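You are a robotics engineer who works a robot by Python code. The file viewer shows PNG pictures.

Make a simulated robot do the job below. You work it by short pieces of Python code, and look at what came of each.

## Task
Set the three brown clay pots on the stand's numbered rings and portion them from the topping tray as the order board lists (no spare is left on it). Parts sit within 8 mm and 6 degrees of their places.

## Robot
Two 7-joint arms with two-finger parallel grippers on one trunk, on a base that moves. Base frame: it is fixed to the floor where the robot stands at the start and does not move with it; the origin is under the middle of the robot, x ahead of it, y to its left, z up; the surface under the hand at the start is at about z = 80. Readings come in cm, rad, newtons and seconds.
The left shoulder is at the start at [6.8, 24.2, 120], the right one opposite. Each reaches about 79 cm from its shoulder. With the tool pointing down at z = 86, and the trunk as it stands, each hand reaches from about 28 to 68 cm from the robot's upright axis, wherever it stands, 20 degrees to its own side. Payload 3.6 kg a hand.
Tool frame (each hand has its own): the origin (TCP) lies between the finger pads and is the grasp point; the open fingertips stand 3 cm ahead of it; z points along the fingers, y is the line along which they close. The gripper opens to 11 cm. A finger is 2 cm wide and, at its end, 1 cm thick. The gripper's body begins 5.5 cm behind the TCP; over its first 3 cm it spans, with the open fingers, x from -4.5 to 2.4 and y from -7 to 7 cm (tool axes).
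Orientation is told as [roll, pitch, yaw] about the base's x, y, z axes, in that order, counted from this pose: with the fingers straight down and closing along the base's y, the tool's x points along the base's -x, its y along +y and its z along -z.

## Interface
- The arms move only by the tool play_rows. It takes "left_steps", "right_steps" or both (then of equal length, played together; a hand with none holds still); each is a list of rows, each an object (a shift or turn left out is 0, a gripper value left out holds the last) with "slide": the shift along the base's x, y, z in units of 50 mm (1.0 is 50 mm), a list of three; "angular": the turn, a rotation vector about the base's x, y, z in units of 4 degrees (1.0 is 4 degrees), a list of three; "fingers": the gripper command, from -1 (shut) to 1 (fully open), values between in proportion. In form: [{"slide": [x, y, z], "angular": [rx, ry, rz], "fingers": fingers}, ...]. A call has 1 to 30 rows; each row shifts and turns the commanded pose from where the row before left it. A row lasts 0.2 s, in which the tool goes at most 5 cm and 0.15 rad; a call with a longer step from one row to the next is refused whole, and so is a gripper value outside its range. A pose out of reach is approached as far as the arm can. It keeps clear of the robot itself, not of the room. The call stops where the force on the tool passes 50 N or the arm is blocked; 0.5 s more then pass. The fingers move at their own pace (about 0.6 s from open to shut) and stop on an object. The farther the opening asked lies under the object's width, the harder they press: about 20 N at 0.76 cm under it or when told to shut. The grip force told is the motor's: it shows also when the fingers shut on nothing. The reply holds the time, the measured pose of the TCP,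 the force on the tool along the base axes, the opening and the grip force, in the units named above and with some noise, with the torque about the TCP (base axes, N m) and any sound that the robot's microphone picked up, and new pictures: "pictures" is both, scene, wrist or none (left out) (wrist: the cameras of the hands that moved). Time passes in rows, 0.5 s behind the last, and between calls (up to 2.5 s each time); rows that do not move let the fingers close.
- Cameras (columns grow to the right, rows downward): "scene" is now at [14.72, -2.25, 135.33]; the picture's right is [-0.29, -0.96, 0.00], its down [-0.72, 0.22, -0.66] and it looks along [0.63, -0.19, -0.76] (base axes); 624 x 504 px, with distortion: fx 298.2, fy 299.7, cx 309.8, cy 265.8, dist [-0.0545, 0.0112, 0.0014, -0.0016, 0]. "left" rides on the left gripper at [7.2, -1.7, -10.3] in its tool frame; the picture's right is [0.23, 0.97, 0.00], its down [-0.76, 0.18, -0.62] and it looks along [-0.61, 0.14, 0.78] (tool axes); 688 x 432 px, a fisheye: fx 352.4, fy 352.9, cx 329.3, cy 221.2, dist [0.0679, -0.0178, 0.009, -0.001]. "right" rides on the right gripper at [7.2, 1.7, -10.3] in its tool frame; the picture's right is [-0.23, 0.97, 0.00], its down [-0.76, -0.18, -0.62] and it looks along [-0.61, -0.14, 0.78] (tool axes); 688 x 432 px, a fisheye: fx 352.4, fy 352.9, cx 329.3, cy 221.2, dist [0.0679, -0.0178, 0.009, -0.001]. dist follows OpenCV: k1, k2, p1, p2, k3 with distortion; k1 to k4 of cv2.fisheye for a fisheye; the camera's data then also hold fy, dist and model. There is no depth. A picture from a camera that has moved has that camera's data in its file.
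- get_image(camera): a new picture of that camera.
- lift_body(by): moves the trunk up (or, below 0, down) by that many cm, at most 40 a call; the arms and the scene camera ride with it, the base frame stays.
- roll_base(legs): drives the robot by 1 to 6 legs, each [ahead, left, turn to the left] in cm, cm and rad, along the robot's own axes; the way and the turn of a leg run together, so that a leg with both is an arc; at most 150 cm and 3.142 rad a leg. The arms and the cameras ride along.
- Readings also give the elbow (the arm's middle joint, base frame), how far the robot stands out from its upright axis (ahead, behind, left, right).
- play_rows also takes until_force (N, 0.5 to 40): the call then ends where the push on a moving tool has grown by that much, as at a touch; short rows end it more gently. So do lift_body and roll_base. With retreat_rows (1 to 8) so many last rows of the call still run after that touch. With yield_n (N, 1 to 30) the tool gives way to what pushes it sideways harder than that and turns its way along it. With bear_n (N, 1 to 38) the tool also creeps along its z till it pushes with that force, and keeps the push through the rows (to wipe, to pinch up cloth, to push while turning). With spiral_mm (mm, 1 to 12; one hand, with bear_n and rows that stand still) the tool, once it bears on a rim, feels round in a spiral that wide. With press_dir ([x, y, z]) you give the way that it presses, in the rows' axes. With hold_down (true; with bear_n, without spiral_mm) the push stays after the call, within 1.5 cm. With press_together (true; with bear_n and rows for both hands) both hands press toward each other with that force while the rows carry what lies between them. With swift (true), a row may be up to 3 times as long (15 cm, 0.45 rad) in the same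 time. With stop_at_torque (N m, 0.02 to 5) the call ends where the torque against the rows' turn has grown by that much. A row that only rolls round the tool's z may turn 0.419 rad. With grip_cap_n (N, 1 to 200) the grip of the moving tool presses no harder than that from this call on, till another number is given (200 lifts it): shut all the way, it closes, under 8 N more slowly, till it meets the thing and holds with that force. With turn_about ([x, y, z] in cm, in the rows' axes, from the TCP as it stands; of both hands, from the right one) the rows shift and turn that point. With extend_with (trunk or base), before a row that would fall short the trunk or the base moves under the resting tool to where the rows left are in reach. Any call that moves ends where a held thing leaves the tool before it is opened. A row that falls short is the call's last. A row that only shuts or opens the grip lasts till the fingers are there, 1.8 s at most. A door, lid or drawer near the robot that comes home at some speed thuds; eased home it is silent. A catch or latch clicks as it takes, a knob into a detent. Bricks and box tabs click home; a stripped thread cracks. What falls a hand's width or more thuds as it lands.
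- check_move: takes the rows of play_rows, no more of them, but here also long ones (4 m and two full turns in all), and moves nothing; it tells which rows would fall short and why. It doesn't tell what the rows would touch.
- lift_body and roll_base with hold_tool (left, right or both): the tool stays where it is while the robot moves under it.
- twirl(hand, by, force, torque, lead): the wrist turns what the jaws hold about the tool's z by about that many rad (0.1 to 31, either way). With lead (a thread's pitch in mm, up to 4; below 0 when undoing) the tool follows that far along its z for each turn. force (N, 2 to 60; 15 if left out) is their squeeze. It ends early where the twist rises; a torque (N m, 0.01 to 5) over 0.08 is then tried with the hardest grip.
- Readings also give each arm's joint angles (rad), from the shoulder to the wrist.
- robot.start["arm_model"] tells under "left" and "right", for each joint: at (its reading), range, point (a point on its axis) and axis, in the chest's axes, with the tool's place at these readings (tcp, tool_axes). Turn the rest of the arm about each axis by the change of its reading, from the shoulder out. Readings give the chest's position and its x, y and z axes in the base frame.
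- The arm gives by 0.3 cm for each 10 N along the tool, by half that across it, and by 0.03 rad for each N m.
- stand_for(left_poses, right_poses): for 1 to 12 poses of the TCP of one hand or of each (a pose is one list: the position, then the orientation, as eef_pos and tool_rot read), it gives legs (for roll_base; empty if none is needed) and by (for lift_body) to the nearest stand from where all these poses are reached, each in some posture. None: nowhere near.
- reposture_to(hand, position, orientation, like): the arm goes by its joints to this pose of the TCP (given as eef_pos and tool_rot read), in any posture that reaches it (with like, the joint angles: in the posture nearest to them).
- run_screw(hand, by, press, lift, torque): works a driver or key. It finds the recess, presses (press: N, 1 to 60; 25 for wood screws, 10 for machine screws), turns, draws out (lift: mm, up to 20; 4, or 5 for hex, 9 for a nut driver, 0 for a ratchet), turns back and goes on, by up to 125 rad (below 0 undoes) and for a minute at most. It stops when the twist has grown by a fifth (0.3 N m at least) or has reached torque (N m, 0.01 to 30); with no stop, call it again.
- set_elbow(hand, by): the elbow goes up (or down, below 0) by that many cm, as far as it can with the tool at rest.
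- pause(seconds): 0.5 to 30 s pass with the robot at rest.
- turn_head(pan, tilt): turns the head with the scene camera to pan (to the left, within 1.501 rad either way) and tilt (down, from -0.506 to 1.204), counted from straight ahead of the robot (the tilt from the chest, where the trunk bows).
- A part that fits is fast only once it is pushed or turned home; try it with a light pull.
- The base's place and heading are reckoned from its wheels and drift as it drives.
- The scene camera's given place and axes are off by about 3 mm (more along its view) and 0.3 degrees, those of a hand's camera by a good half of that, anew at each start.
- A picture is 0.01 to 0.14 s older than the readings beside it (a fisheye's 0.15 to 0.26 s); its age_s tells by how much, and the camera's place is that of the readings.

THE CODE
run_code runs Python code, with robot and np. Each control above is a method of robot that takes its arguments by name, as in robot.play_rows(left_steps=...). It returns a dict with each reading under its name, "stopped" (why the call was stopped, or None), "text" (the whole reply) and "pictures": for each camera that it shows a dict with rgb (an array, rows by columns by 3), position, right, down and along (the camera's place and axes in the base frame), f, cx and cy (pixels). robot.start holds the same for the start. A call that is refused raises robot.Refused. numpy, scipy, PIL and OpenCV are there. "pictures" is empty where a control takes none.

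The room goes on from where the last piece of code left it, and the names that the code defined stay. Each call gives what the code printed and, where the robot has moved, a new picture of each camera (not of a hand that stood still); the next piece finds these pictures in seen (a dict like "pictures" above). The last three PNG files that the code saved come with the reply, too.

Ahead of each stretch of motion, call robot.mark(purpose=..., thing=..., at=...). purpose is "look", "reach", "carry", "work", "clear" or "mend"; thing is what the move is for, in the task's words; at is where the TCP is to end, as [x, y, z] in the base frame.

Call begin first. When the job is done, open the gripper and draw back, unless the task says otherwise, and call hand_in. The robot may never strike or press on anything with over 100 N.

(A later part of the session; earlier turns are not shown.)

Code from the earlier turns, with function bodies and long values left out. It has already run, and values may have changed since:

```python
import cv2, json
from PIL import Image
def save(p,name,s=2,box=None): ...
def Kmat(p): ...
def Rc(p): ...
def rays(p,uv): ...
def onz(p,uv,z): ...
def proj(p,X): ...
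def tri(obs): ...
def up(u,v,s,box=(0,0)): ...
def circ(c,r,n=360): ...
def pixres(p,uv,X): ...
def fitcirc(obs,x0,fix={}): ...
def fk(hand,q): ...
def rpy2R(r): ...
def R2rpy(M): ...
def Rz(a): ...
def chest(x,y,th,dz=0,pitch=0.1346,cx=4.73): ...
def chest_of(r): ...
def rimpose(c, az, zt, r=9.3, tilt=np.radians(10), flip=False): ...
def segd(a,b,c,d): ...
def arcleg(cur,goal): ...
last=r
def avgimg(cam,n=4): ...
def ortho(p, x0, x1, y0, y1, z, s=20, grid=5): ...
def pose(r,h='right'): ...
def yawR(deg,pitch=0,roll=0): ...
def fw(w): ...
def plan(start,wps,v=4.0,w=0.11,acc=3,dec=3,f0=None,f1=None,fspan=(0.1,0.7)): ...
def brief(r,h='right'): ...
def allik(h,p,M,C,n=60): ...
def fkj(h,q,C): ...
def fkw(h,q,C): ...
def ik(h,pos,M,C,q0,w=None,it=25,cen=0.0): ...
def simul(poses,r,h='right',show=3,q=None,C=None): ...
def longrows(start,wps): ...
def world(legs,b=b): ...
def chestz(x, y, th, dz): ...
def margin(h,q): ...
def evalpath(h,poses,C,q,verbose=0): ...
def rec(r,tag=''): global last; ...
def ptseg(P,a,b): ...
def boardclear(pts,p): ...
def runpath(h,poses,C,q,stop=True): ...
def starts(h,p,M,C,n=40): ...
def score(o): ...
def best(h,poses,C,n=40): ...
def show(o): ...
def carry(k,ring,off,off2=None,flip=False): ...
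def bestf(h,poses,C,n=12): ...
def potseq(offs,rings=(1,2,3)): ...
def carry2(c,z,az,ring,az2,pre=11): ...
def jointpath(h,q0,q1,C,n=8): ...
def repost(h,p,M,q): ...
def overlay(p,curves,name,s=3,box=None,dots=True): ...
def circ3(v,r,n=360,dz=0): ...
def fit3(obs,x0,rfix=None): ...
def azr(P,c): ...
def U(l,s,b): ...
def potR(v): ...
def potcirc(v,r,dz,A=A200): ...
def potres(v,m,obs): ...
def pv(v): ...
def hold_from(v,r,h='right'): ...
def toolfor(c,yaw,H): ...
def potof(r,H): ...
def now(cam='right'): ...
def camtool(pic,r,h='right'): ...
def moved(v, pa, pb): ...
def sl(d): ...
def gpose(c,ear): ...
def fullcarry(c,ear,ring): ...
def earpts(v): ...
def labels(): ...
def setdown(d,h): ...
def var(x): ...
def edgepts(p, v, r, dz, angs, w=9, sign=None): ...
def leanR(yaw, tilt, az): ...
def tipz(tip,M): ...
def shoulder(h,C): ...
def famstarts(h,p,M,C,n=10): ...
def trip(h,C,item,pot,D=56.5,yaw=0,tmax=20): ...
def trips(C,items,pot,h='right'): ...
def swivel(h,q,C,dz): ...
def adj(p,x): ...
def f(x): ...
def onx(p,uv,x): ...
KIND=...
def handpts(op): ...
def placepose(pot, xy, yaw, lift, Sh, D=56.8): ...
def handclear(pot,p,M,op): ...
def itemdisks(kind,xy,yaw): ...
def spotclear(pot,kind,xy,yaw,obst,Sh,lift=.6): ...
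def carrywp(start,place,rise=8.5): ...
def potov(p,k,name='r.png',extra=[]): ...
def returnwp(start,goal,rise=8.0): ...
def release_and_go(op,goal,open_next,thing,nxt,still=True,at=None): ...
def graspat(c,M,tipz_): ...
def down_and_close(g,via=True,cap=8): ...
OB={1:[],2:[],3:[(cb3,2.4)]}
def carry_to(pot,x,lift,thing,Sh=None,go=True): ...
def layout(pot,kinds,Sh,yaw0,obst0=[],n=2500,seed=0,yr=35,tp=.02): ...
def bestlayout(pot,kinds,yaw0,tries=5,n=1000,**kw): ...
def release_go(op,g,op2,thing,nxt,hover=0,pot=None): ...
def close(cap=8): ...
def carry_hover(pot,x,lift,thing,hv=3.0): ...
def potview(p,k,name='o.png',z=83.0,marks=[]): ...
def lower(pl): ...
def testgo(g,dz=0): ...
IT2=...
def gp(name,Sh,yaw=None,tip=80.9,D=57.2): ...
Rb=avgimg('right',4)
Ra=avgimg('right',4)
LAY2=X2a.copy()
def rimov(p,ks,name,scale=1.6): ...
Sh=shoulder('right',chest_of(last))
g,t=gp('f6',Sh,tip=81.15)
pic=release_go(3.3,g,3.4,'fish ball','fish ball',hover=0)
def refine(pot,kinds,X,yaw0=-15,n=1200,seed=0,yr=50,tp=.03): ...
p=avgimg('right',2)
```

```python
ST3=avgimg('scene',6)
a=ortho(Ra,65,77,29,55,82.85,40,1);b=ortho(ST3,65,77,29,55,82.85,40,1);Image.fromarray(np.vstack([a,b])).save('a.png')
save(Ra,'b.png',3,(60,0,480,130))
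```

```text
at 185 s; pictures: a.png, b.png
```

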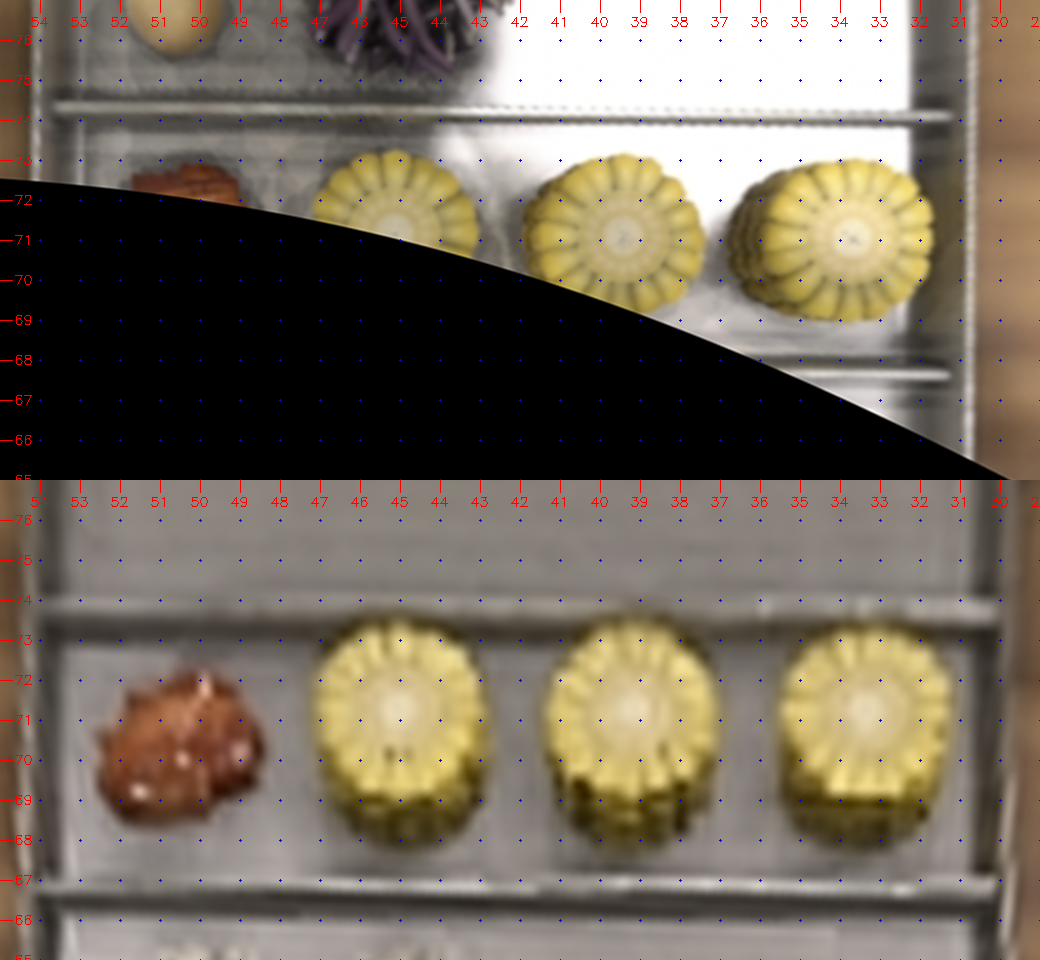

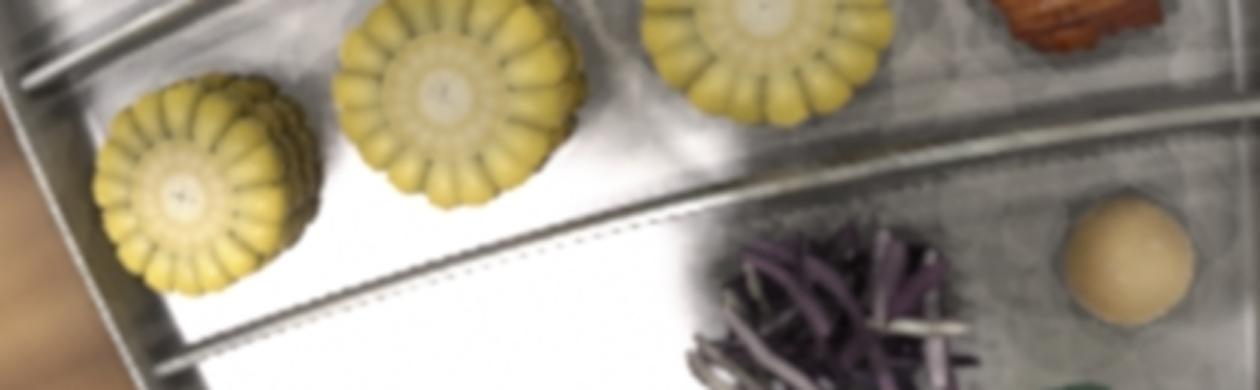

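```python
OB[2]=[(np.array([-3.5,-1.75]),2.4),(np.array([4.1,-1.3]),1.25),(np.array([3.0,2.3]),1.25)]
IT2.update({'n1':(71.05,33.5,-90),'n2':(71.05,39.25,-33),'n3':(71.1,45.05,-33)})
g,t=gp('n2',Sh,tip=81.0);print(g[0],t)
pic=release_go(3.3,g,5.1,'fish ball','corn',hover=3.2)
potview(pic,2,'a.png',z=83.3)
def fingov(p,g,op,z,box,name,s=60):
    im=ortho(p,*box,z,s,1)
    for sg in (-1,1):
        P=np.array([[-1,sg*op/2,3],[1,sg*op/2,3],[1,sg*(op/2+1),3],[-1,sg*(op/2+1),3]])@g[1].T+g[0]
        P=P+g[1][:,2]*((z-P[:,2])/g[1][2,2])[:,None]
        cv2.polylines(im,[np.int32(np.c_[(box[3]-P[:,1])*s,(box[1]-P[:,0])*s])],True,(0,255,0),1)
    if name: Image.fromarray(im).save(name)
    return im
p=avgimg('right',3);fingov(p,g,5.1,82.8,(65,77,31,47),'b.png')
```

```text
[71.05 39.25 84.  ] 0
rows 17 sc 0.43 m 0.48 cl 9.4 dq 0.19 q0 [ 0.73  1.33 -1.22  0.75  2.03 -1.    0.72] q1 [ 0.92  0.76 -1.22  1.55  1.55 -1.65  2.39] every row is in reach
t 190.1 stop None pos [71.11 39.3  86.84] rpy [ -0.06   0.   -33.17] F [-0.5, 0.6, -0.8] T [0.03, 0.01, -0.01] w 5.06 g 0.0 
   q [1.005, 0.801, -1.281, 1.618, 1.625, -1.677, 2.447] elb [62.76, 12.44, 112.0] chest [20.59, 38.29, 126.02]
   > right joints allow a turn about the tool's z of: [0.524, -5.411]
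   aim [71.05 39.25 87.2 ]
at 190 s; pictures: scene, right, a.png, b.png
```

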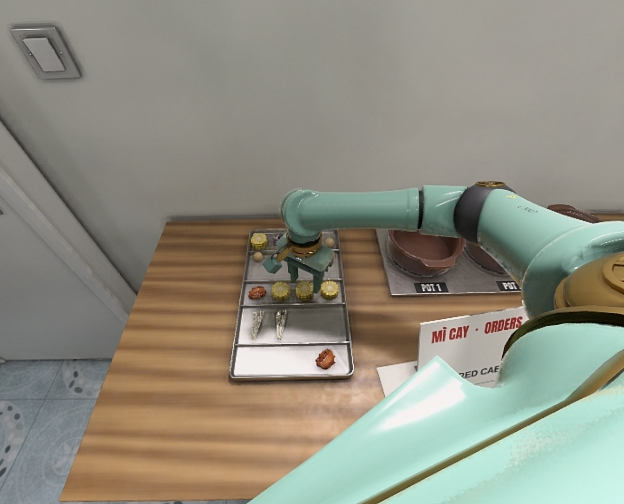

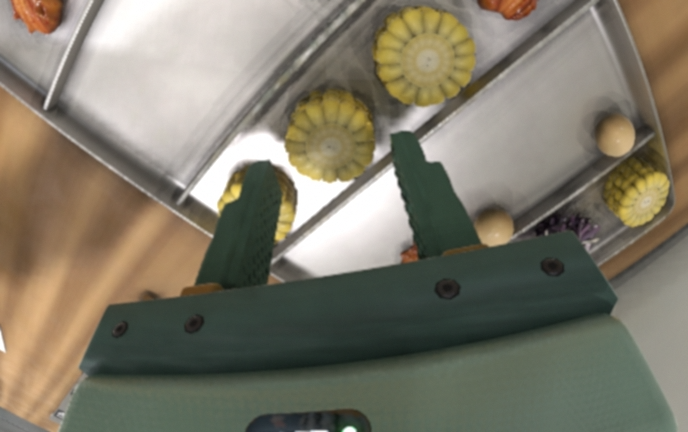

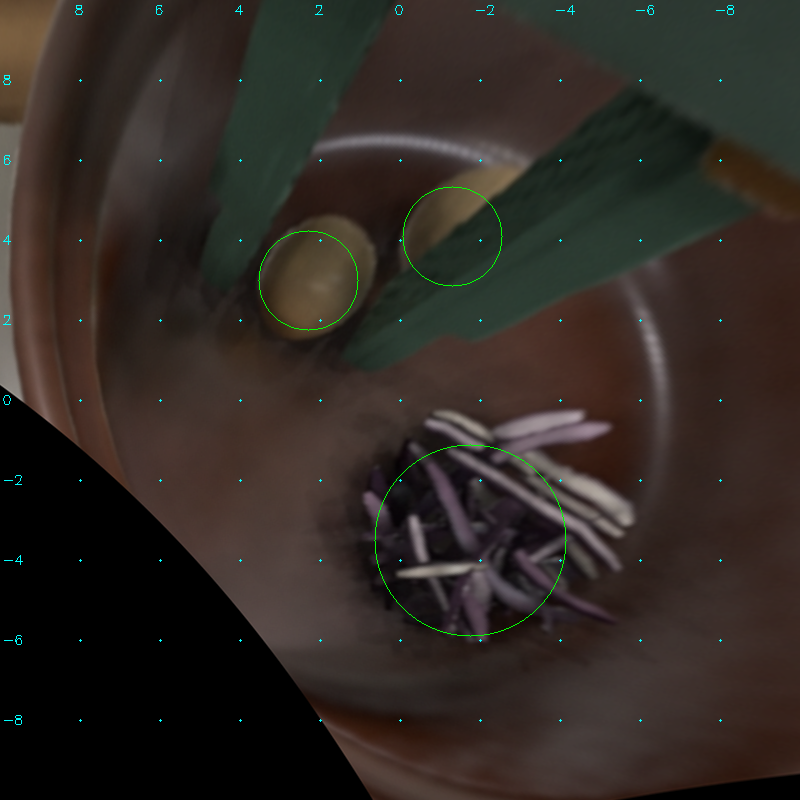

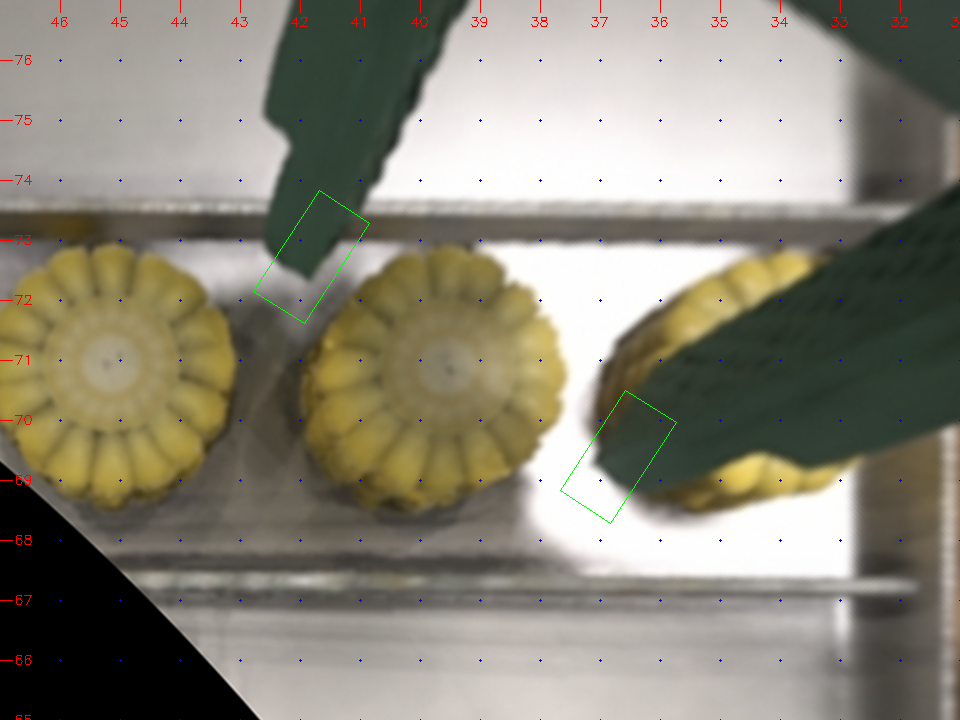

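```python
g=graspat([71.02,39.35,81.4],yawR(-33),80.85)
down_and_close(g)
p=avgimg('right',2);save(p,'a.png',1.5)
```

```text
clearance 10.0
t 191.0 stop None pos [71.01 39.25 83.97] rpy [ -0.11  -0.06 -33.17] F [0.9, 0.8, -1.0] T [-0.03, -0.01, 0.01] w 5.06 g 0.1 
   q [0.958, 0.766, -1.283, 1.546, 1.559, -1.609, 2.395] elb [61.85, 12.94, 111.0] chest [20.6, 38.3, 126.02]
   > right joints allow a turn about the tool's z of: [0.524, -5.411]
t 192.0 stop None pos [70.99 39.29 83.94] rpy [ -0.23  -0.06 -33.17] F [-0.1, -0.8, 0.9] T [-0.01, -0.02, -0.03] w 4.08 g 7.1 
   q [0.958, 0.764, -1.285, 1.545, 1.559, -1.609, 2.395] elb [61.79, 13.04, 110.72] chest [20.58, 38.29, 126.02]
   > right joints allow a turn about the tool's z of: [0.524, -5.411]
at 192 s; pictures: scene, right, a.png
```

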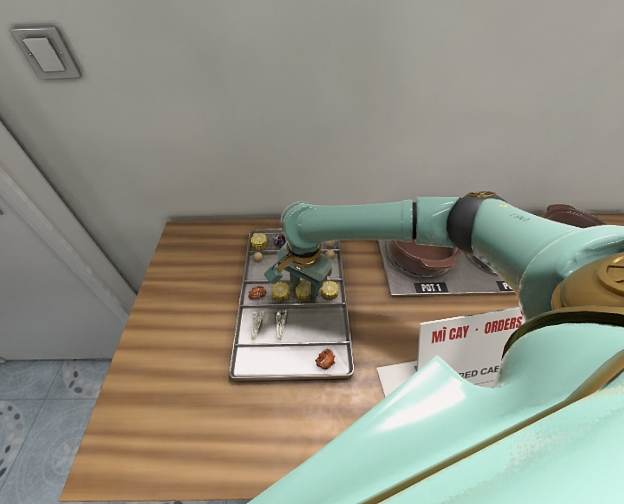

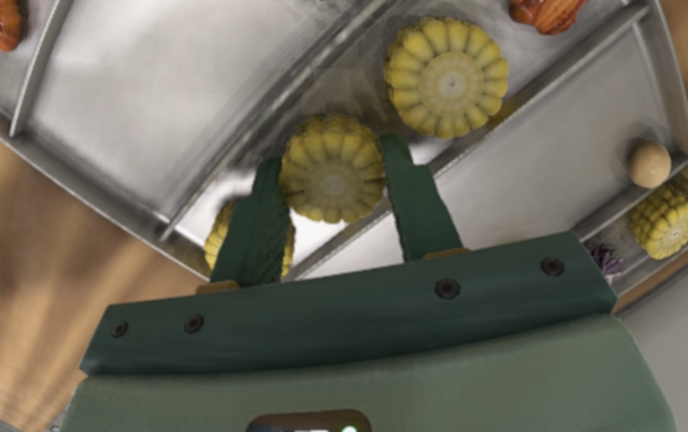

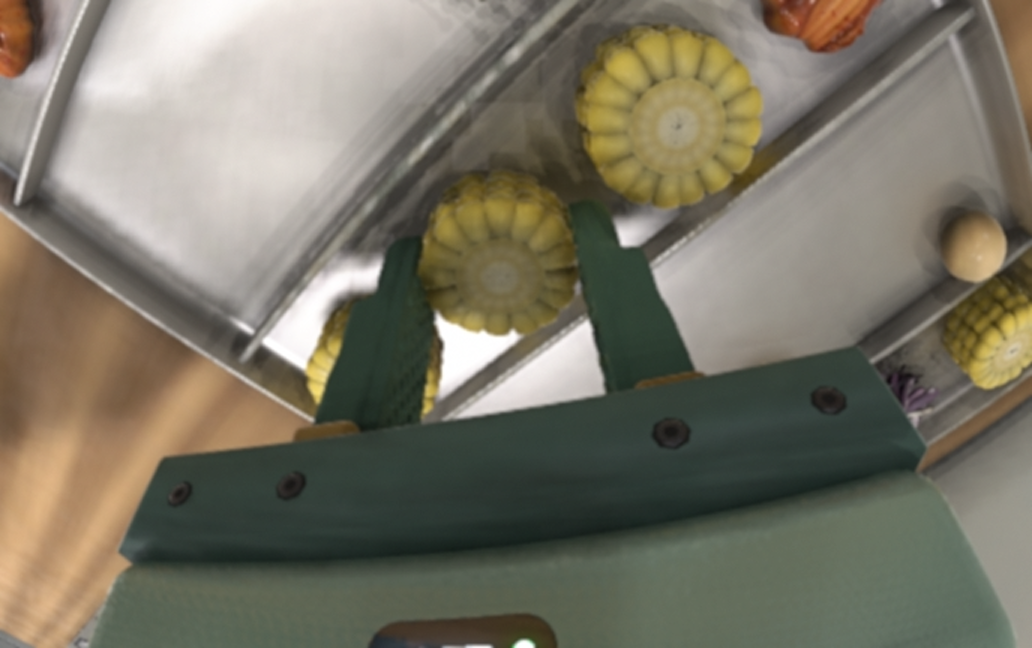

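```python
KIND['n'].update(r=2.12,op=4.9)
OB[2]=[(np.array([-3.65,-1.8]),2.35),(np.array([4.1,-1.3]),1.22),(np.array([2.9,2.2]),1.22)]
Xn,cs=bestlayout(2,'nnk',-15,tries=4,n=1200,yr=50,tp=.03)
LAY2[3:]=refine(2,'nnk',LAY2[3:],n=1500)
```

```text
[[ -0.2    1.02  14.82   0.28   8.  ]
 [ -3.73   3.41 -43.72   0.32   0.  ]
 [  0.49  -4.05 -50.63   0.58  16.  ]]
[[  0.42  -0.01   5.9    0.28  12.  ]
 [ -2.4    3.84 -57.91   0.8    0.  ]
 [  0.25  -4.49 -63.75   0.38  16.  ]]
at 192 s; pictures: none, as the robot has not moved
```

```python
pl=carry_hover(2,LAY2[3],.85,'corn',hv=3.0)
p=avgimg('right',2);potview(p,2,'b.png',z=83.3,marks=[(LAY2[3][:2],2.1)])
```

```text
lean 12 rows 18 sc 0.51 m 0.45 cl 10.1 dq 0.25 q0 [ 0.96  0.76 -1.29  1.54  1.56 -1.61  2.4 ] q1 [ 0.76  1.42 -1.4   0.85  2.12 -0.9   0.06] every row is in reach
t 196.0 stop None pos [ 82.51 -12.04  89.27] rpy [-7.73 -9.22  6.7 ] F [0.9, 0.2, -0.1] T [0.01, 0.01, -0.03] w 4.08 g 6.7 
   q [0.747, 1.522, -1.34, 0.998, 2.059, -0.944, 0.159] elb [54.52, -5.47, 123.13] chest [20.62, 38.27, 126.02]
   > right joints allow a turn about the tool's z of: [2.793, -3.142]
at 196 s; pictures: scene, right, b.png
```

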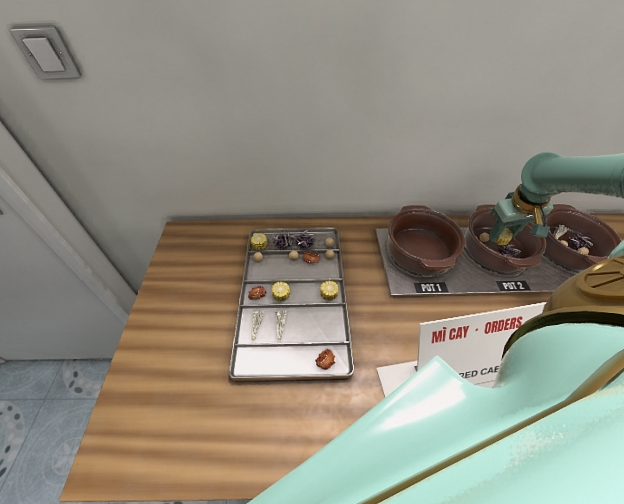

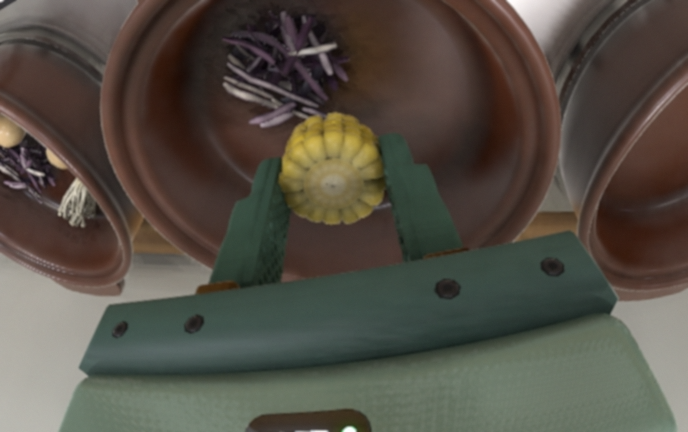

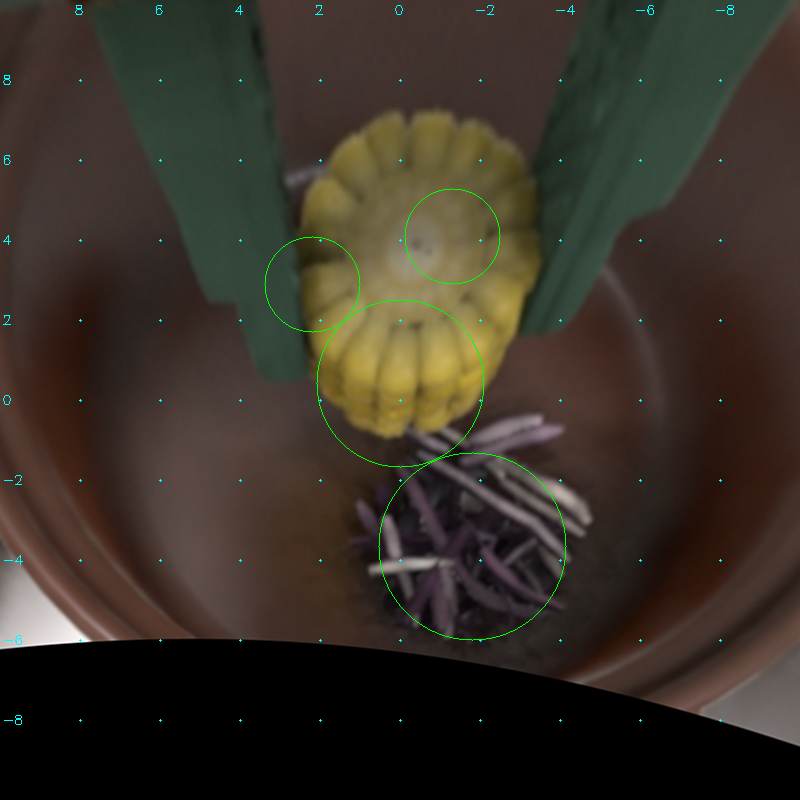

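```python
def lower(pl,uf=5):
    rows,ps=plan(pose(last),[pl],v=1.5,acc=2,dec=2);r=rec(robot.play_rows(right_steps=rows,until_force=uf),'lower');brief(r);print('   aim',pl[0]);return r
r=lower(pl)
p=avgimg('right',2);potview(p,2,'b.png',z=83.3,marks=[(LAY2[3][:2],2.1)])
```

```text
t 197.4 stop stopped in row 3 (right hand): the force on the tool changed by as much as was asked; the commanded pose now lies on the row's line, as far along as the tool got pos [ 82.63 -12.05  87.98] rpy [-7.73 -9.22  6.7 ] F [-0.6, 0.1, -0.3] T [0.04, 0.02, -0.02] w 4.08 g 7.2 
   q [0.73, 1.482, -1.34, 0.941, 2.079, -0.927, 0.12] elb [55.15, -4.9, 121.73] chest [20.57, 38.29, 126.01]
   > right joints allow a turn about the tool's z of: [2.793, -3.142]
   > stopped in row 3 (right hand): the force on the tool changed by as much as was asked; the commanded pose now lies on the row's line, as far along as the tool got
   aim [ 82.9  -12.34  86.14]
at 197 s; pictures: scene, right, b.png
```

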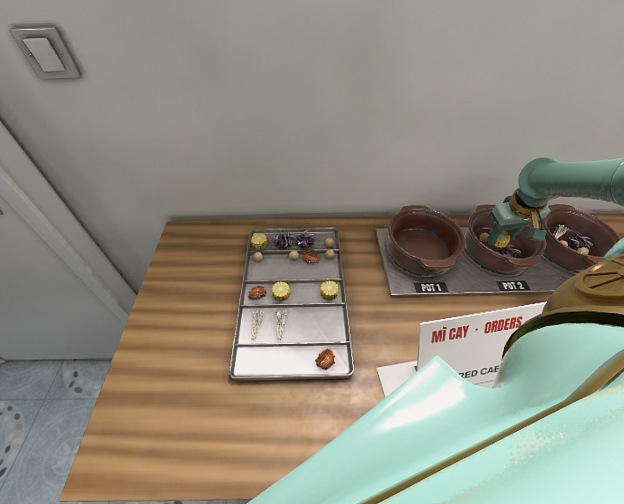

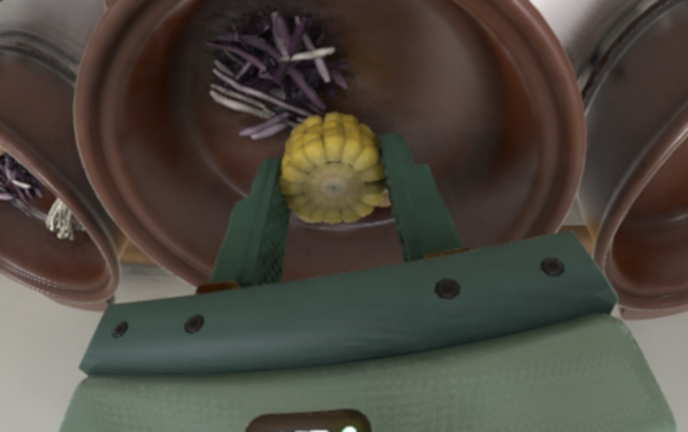

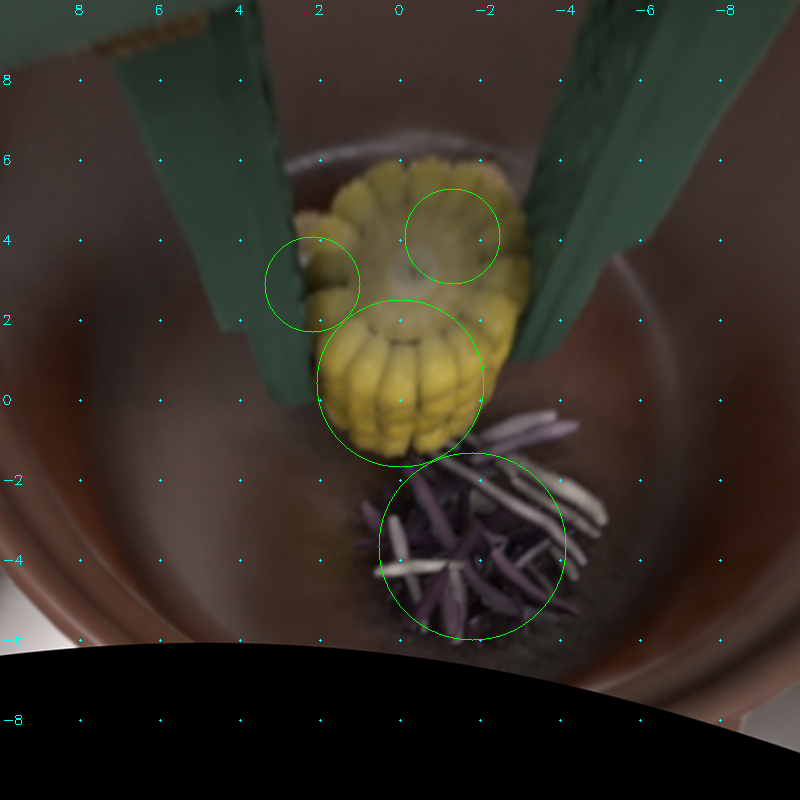

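```python
p_,M_=pose(last);tg=pl[0]+[.35,.05,0]
rows,ps=plan((p_,M_),[(np.array([tg[0]-.05,tg[1]+.1,p_[2]-.3]),M_),(tg,M_)],v=1.0,acc=1,dec=2)
r=rec(robot.play_rows(right_steps=rows,until_force=5),'lower');brief(r);print(tg)
p=avgimg('right',2);potview(p,2,'b.png',z=83.3,marks=[(LAY2[3][:2],2.1)])
```

```text
t 198.7 stop stopped in row 2 (right hand): the force on the tool changed by as much as was asked; the commanded pose now lies on the row's line, as far along as the tool got pos [ 83.07 -12.15  87.72] rpy [-7.51 -9.05  6.7 ] F [-0.5, -0.8, -0.2] T [-0.01, 0.0, -0.01] w 4.08 g 7.4 
   q [0.735, 1.447, -1.326, 0.88, 2.093, -0.949, 0.096] elb [55.68, -4.39, 120.89] chest [20.58, 38.28, 126.01]
   > right joints allow a turn about the tool's z of: [2.793, -3.142]
   > stopped in row 2 (right hand): the force on the tool changed by as much as was asked; the commanded pose now lies on the row's line, as far along as the tool got
[ 83.25 -12.29  86.14]
at 199 s; pictures: scene, right, b.png
```

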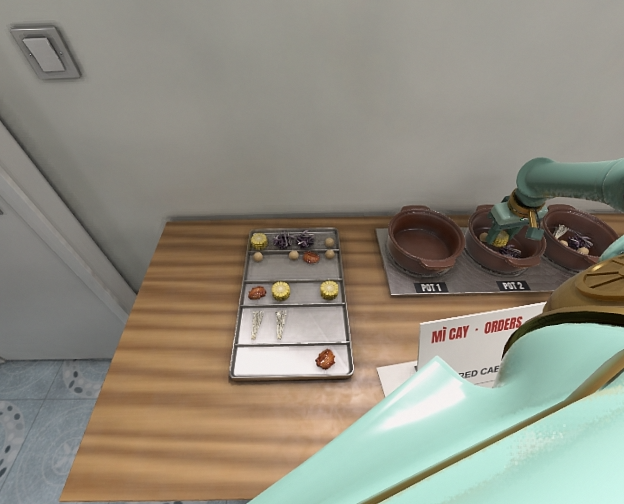

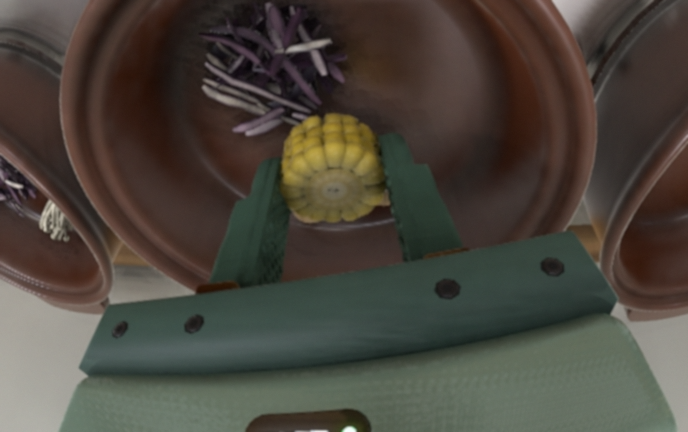

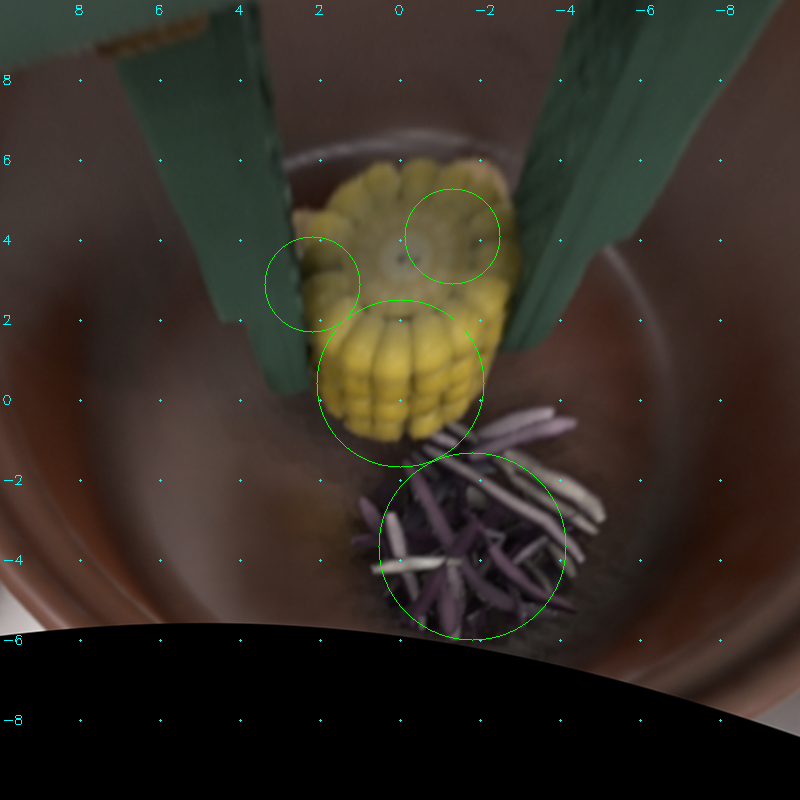

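```python
IT2['n3']=(71.05,45.1,-30)
g,t=gp('n3',Sh,tip=80.9);print(g[0],t)
pic=release_go(5.0,g,5.1,'corn','corn',hover=3.2)
potview(pic,2,'a.png',z=83.3)
p=avgimg('right',3);fingov(p,g,5.1,82.4,(65,77,38,54),'b.png')
save(avgimg('scene',4),'c.png',6,(440,180,624,290))
```

```text
[71.05 45.1  83.9 ] 0
rows 18 sc 0.42 m 0.50 cl 9.4 dq 0.23 q0 [ 0.74  1.45 -1.33  0.89  2.09 -0.95  0.1 ] q1 [ 0.98  0.58 -1.24  1.39  1.54 -1.68  2.36] every row is in reach
t 203.5 stop None pos [71.03 45.   87.06] rpy [  0.    -0.11 -30.02] F [1.3, 0.3, 0.3] T [-0.02, 0.04, 0.01] w 5.07 g 0.0 
   q [1.042, 0.627, -1.267, 1.471, 1.621, -1.738, 2.429] elb [62.7, 17.63, 111.28] chest [20.59, 38.3, 126.02]
   > right joints allow a turn about the tool's z of: [0.524, -5.411]
   aim [71.05 45.1  87.1 ]
at 204 s; pictures: scene, right, a.png, b.png, c.png
```

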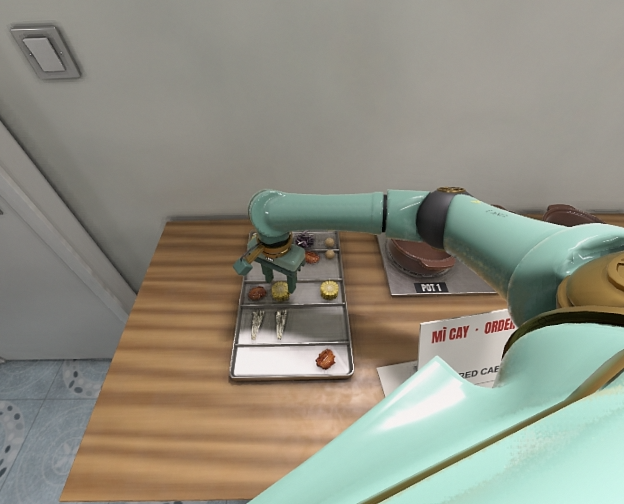

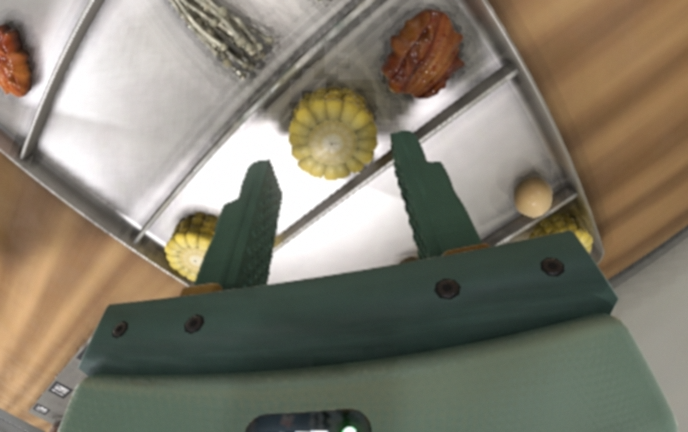

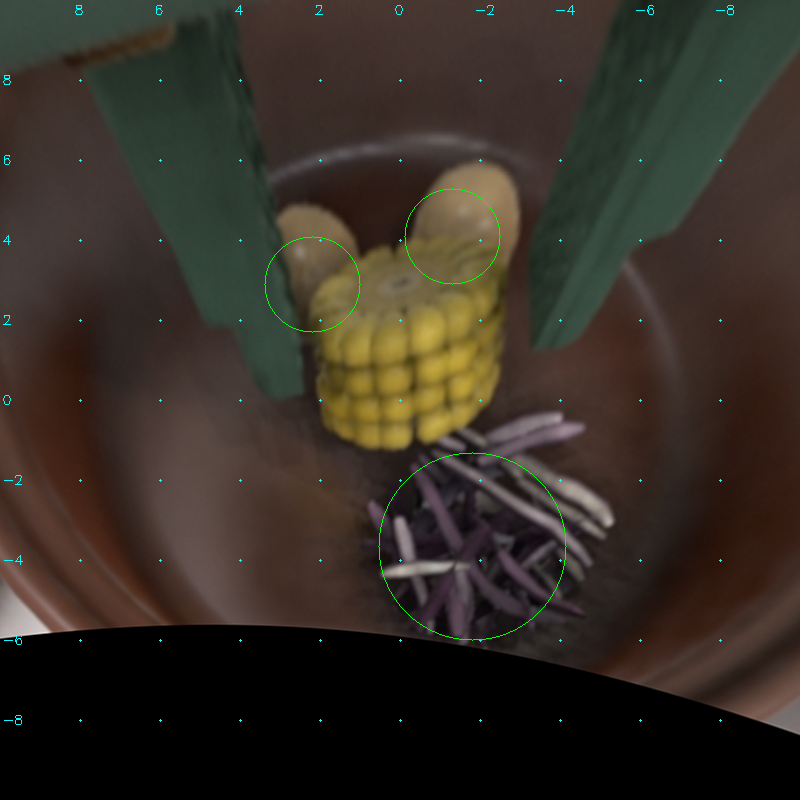

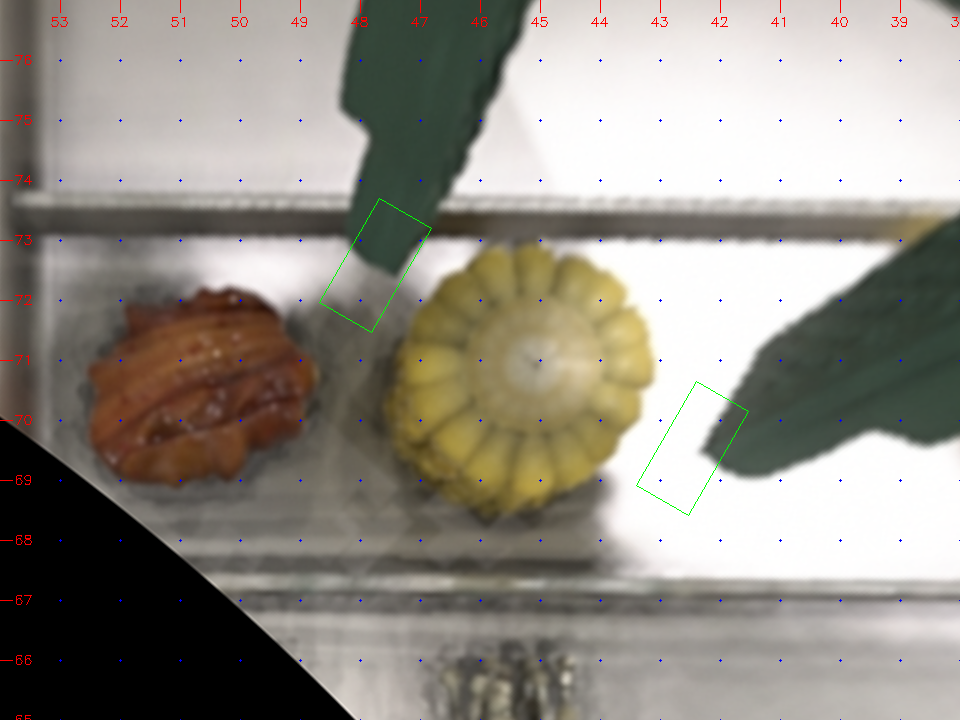

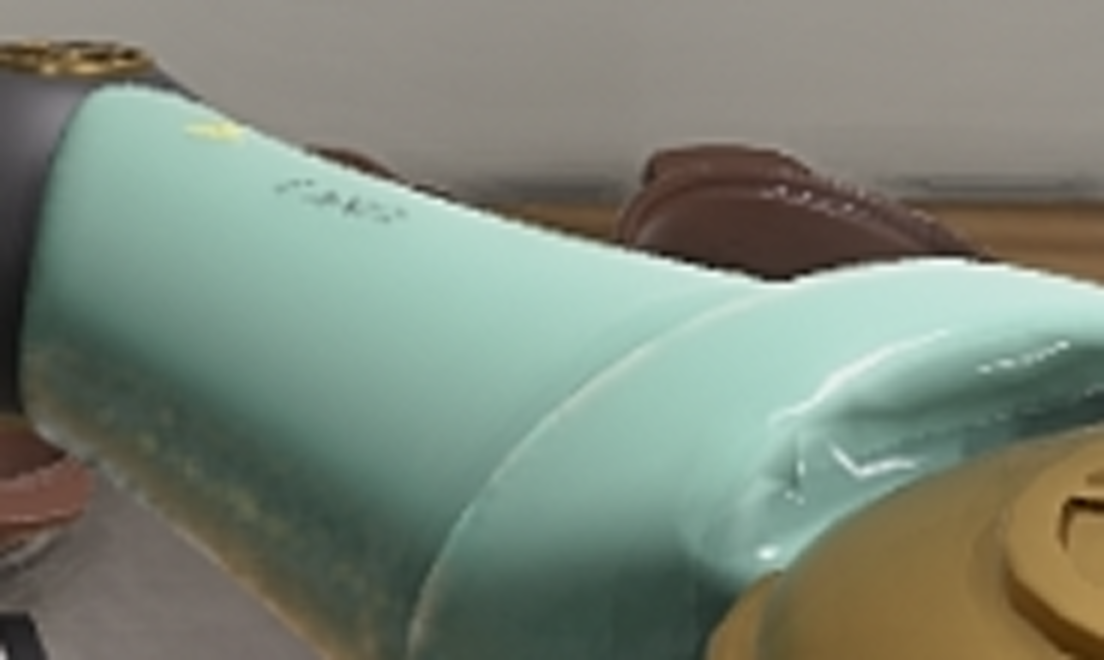

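```python
g=graspat([71.0,45.0,81.4],yawR(-33),80.85)
down_and_close(g)
OB[2]=[(np.array([-3.65,-1.8]),2.7),(np.array([4.1,-1.3]),1.22),(np.array([2.9,2.2]),1.22),(np.array([0.8,-.1]),2.2)]
LAY2[4:]=refine(2,'nk',LAY2[4:],n=1200)
```

```text
clearance 9.6
t 204.8 stop None pos [71.17 45.04 83.8 ] rpy [  0.17   0.23 -33.23] F [-1.6, -0.1, -0.3] T [-0.02, -0.01, -0.04] w 5.07 g 0.1 
   q [0.991, 0.59, -1.265, 1.384, 1.55, -1.651, 2.405] elb [62.13, 18.61, 109.67] chest [20.6, 38.3, 126.02]
   > right joints allow a turn about the tool's z of: [0.524, -5.411]
t 205.8 stop None pos [71.12 45.   83.75] rpy [  0.17   0.34 -33.23] F [0.6, 0.5, 0.5] T [0.0, 0.02, -0.02] w 4.12 g 7.6 
   q [0.991, 0.592, -1.265, 1.388, 1.552, -1.653, 2.407] elb [62.07, 18.16, 109.57] chest [20.6, 38.3, 126.02]
   > right joints allow a turn about the tool's z of: [0.524, -5.411]
[[ -1.99   4.03 -63.7    0.82   0.  ]
 [  0.89  -4.71 -65.     0.4   20.  ]]
at 206 s; pictures: scene, right
```

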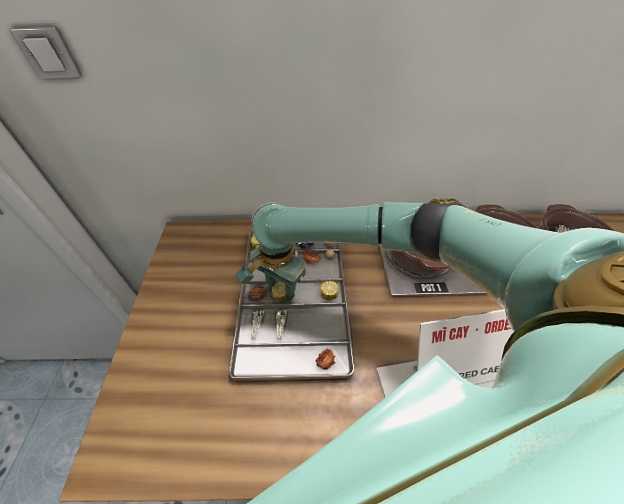

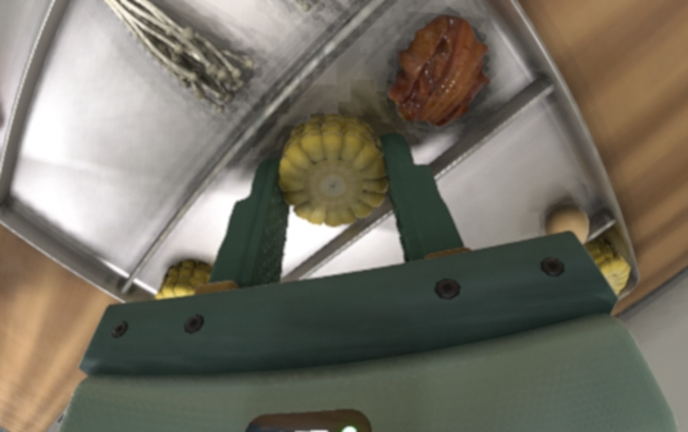

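```python
pl=carry_hover(2,LAY2[4],.45,'corn',hv=3.0)
p=avgimg('right',2);potview(p,2,'b.png',z=83.3,marks=[(LAY2[4][:2],2.1)])
save(avgimg('scene',4),'c.png',6,(440,180,624,290))
```

```text
lean 0 rows 18 sc 0.45 m 0.40 cl 9.6 dq 0.18 q0 [ 0.99  0.59 -1.26  1.39  1.55 -1.65  2.41] q1 [ 0.71  1.37 -1.25  0.81  2.23 -1.19  1.32] every row is in reach
t 210.0 stop None pos [80.99 -8.56 88.51] rpy [ -0.34  -0.57 -63.48] F [0.8, -0.3, 0.2] T [-0.03, -0.03, 0.03] w 4.12 g 7.2 
   q [0.719, 1.447, -1.216, 0.922, 2.194, -1.234, 1.401] elb [55.98, -4.32, 120.93] chest [20.59, 38.27, 126.02]
   > right joints allow a turn about the tool's z of: [1.571, -4.363]
at 210 s; pictures: scene, right, b.png, c.png
```

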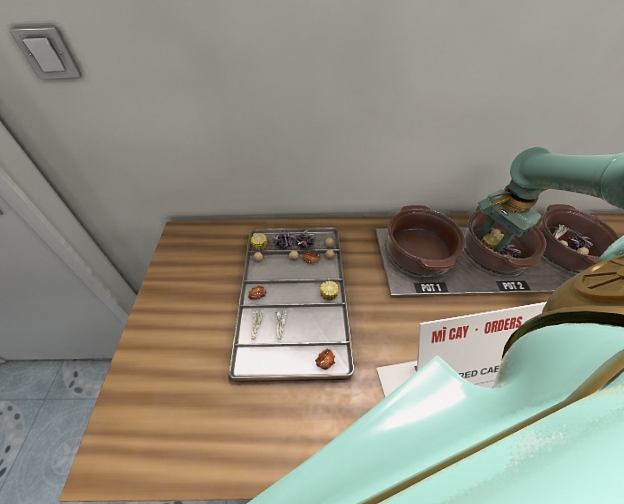

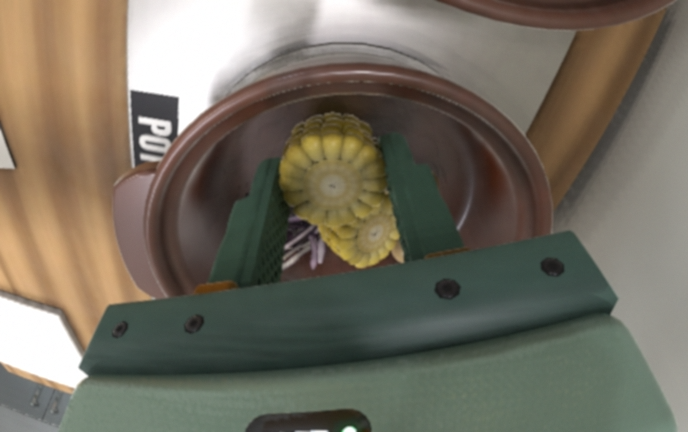

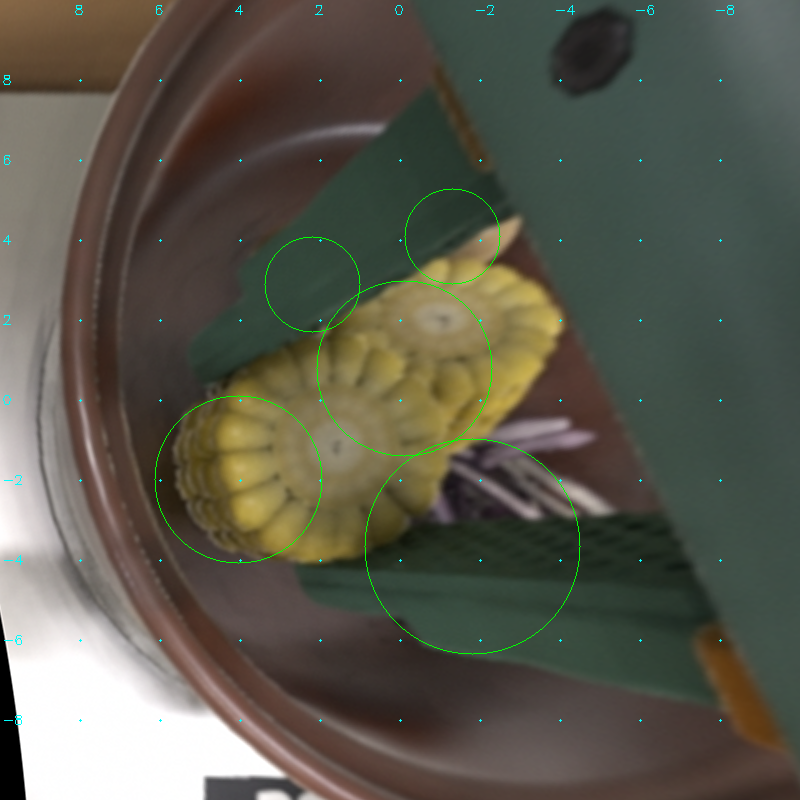

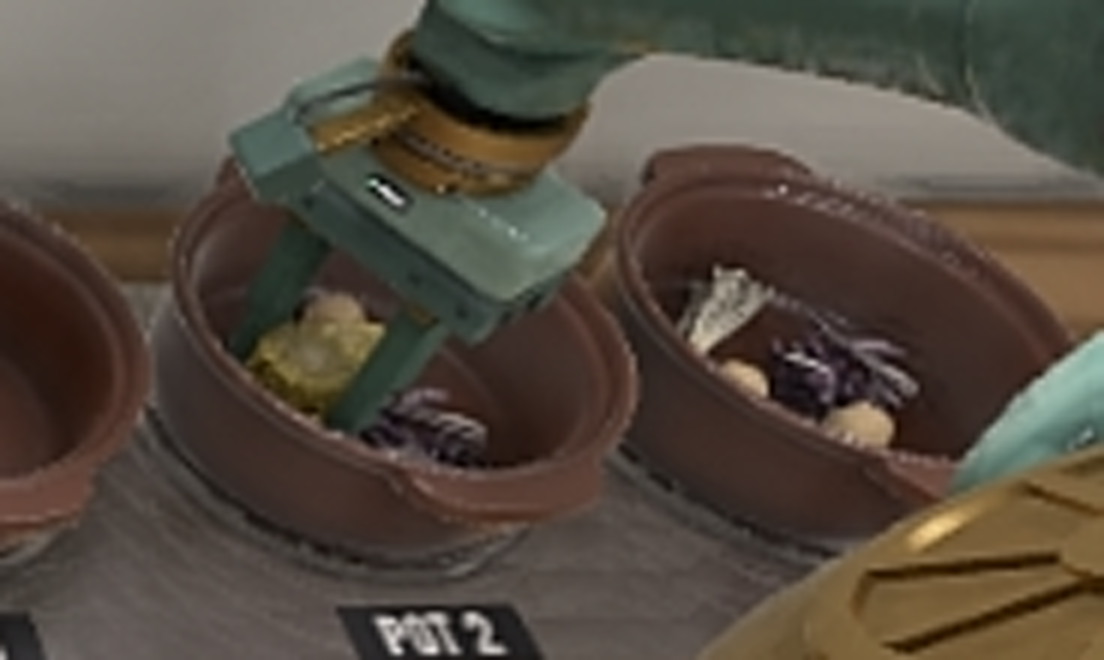

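```python
r=lower(pl)
p=avgimg('right',2);potview(p,2,'b.png',z=83.3,marks=[(LAY2[4][:2],2.1)])
a=ortho(Rb,76,88,30,46,81.6,50,1);b=ortho(avgimg('scene',6),76,88,30,46,81.6,50,1);Image.fromarray(np.hstack([a,b])).save('c.png')
```

```text
t 211.6 stop None pos [81.05 -8.76 85.66] rpy [  0.06   0.4  -63.48] F [-0.2, -0.7, -0.9] T [0.04, 0.0, 0.0] w 4.12 g 7.2 
   q [0.684, 1.36, -1.211, 0.789, 2.232, -1.204, 1.307] elb [56.43, -2.49, 118.67] chest [20.6, 38.27, 126.02]
   > right joints allow a turn about the tool's z of: [1.745, -4.363]
   aim [81.01 -8.64 85.6 ]
at 212 s; pictures: scene, right, b.png, c.png
```

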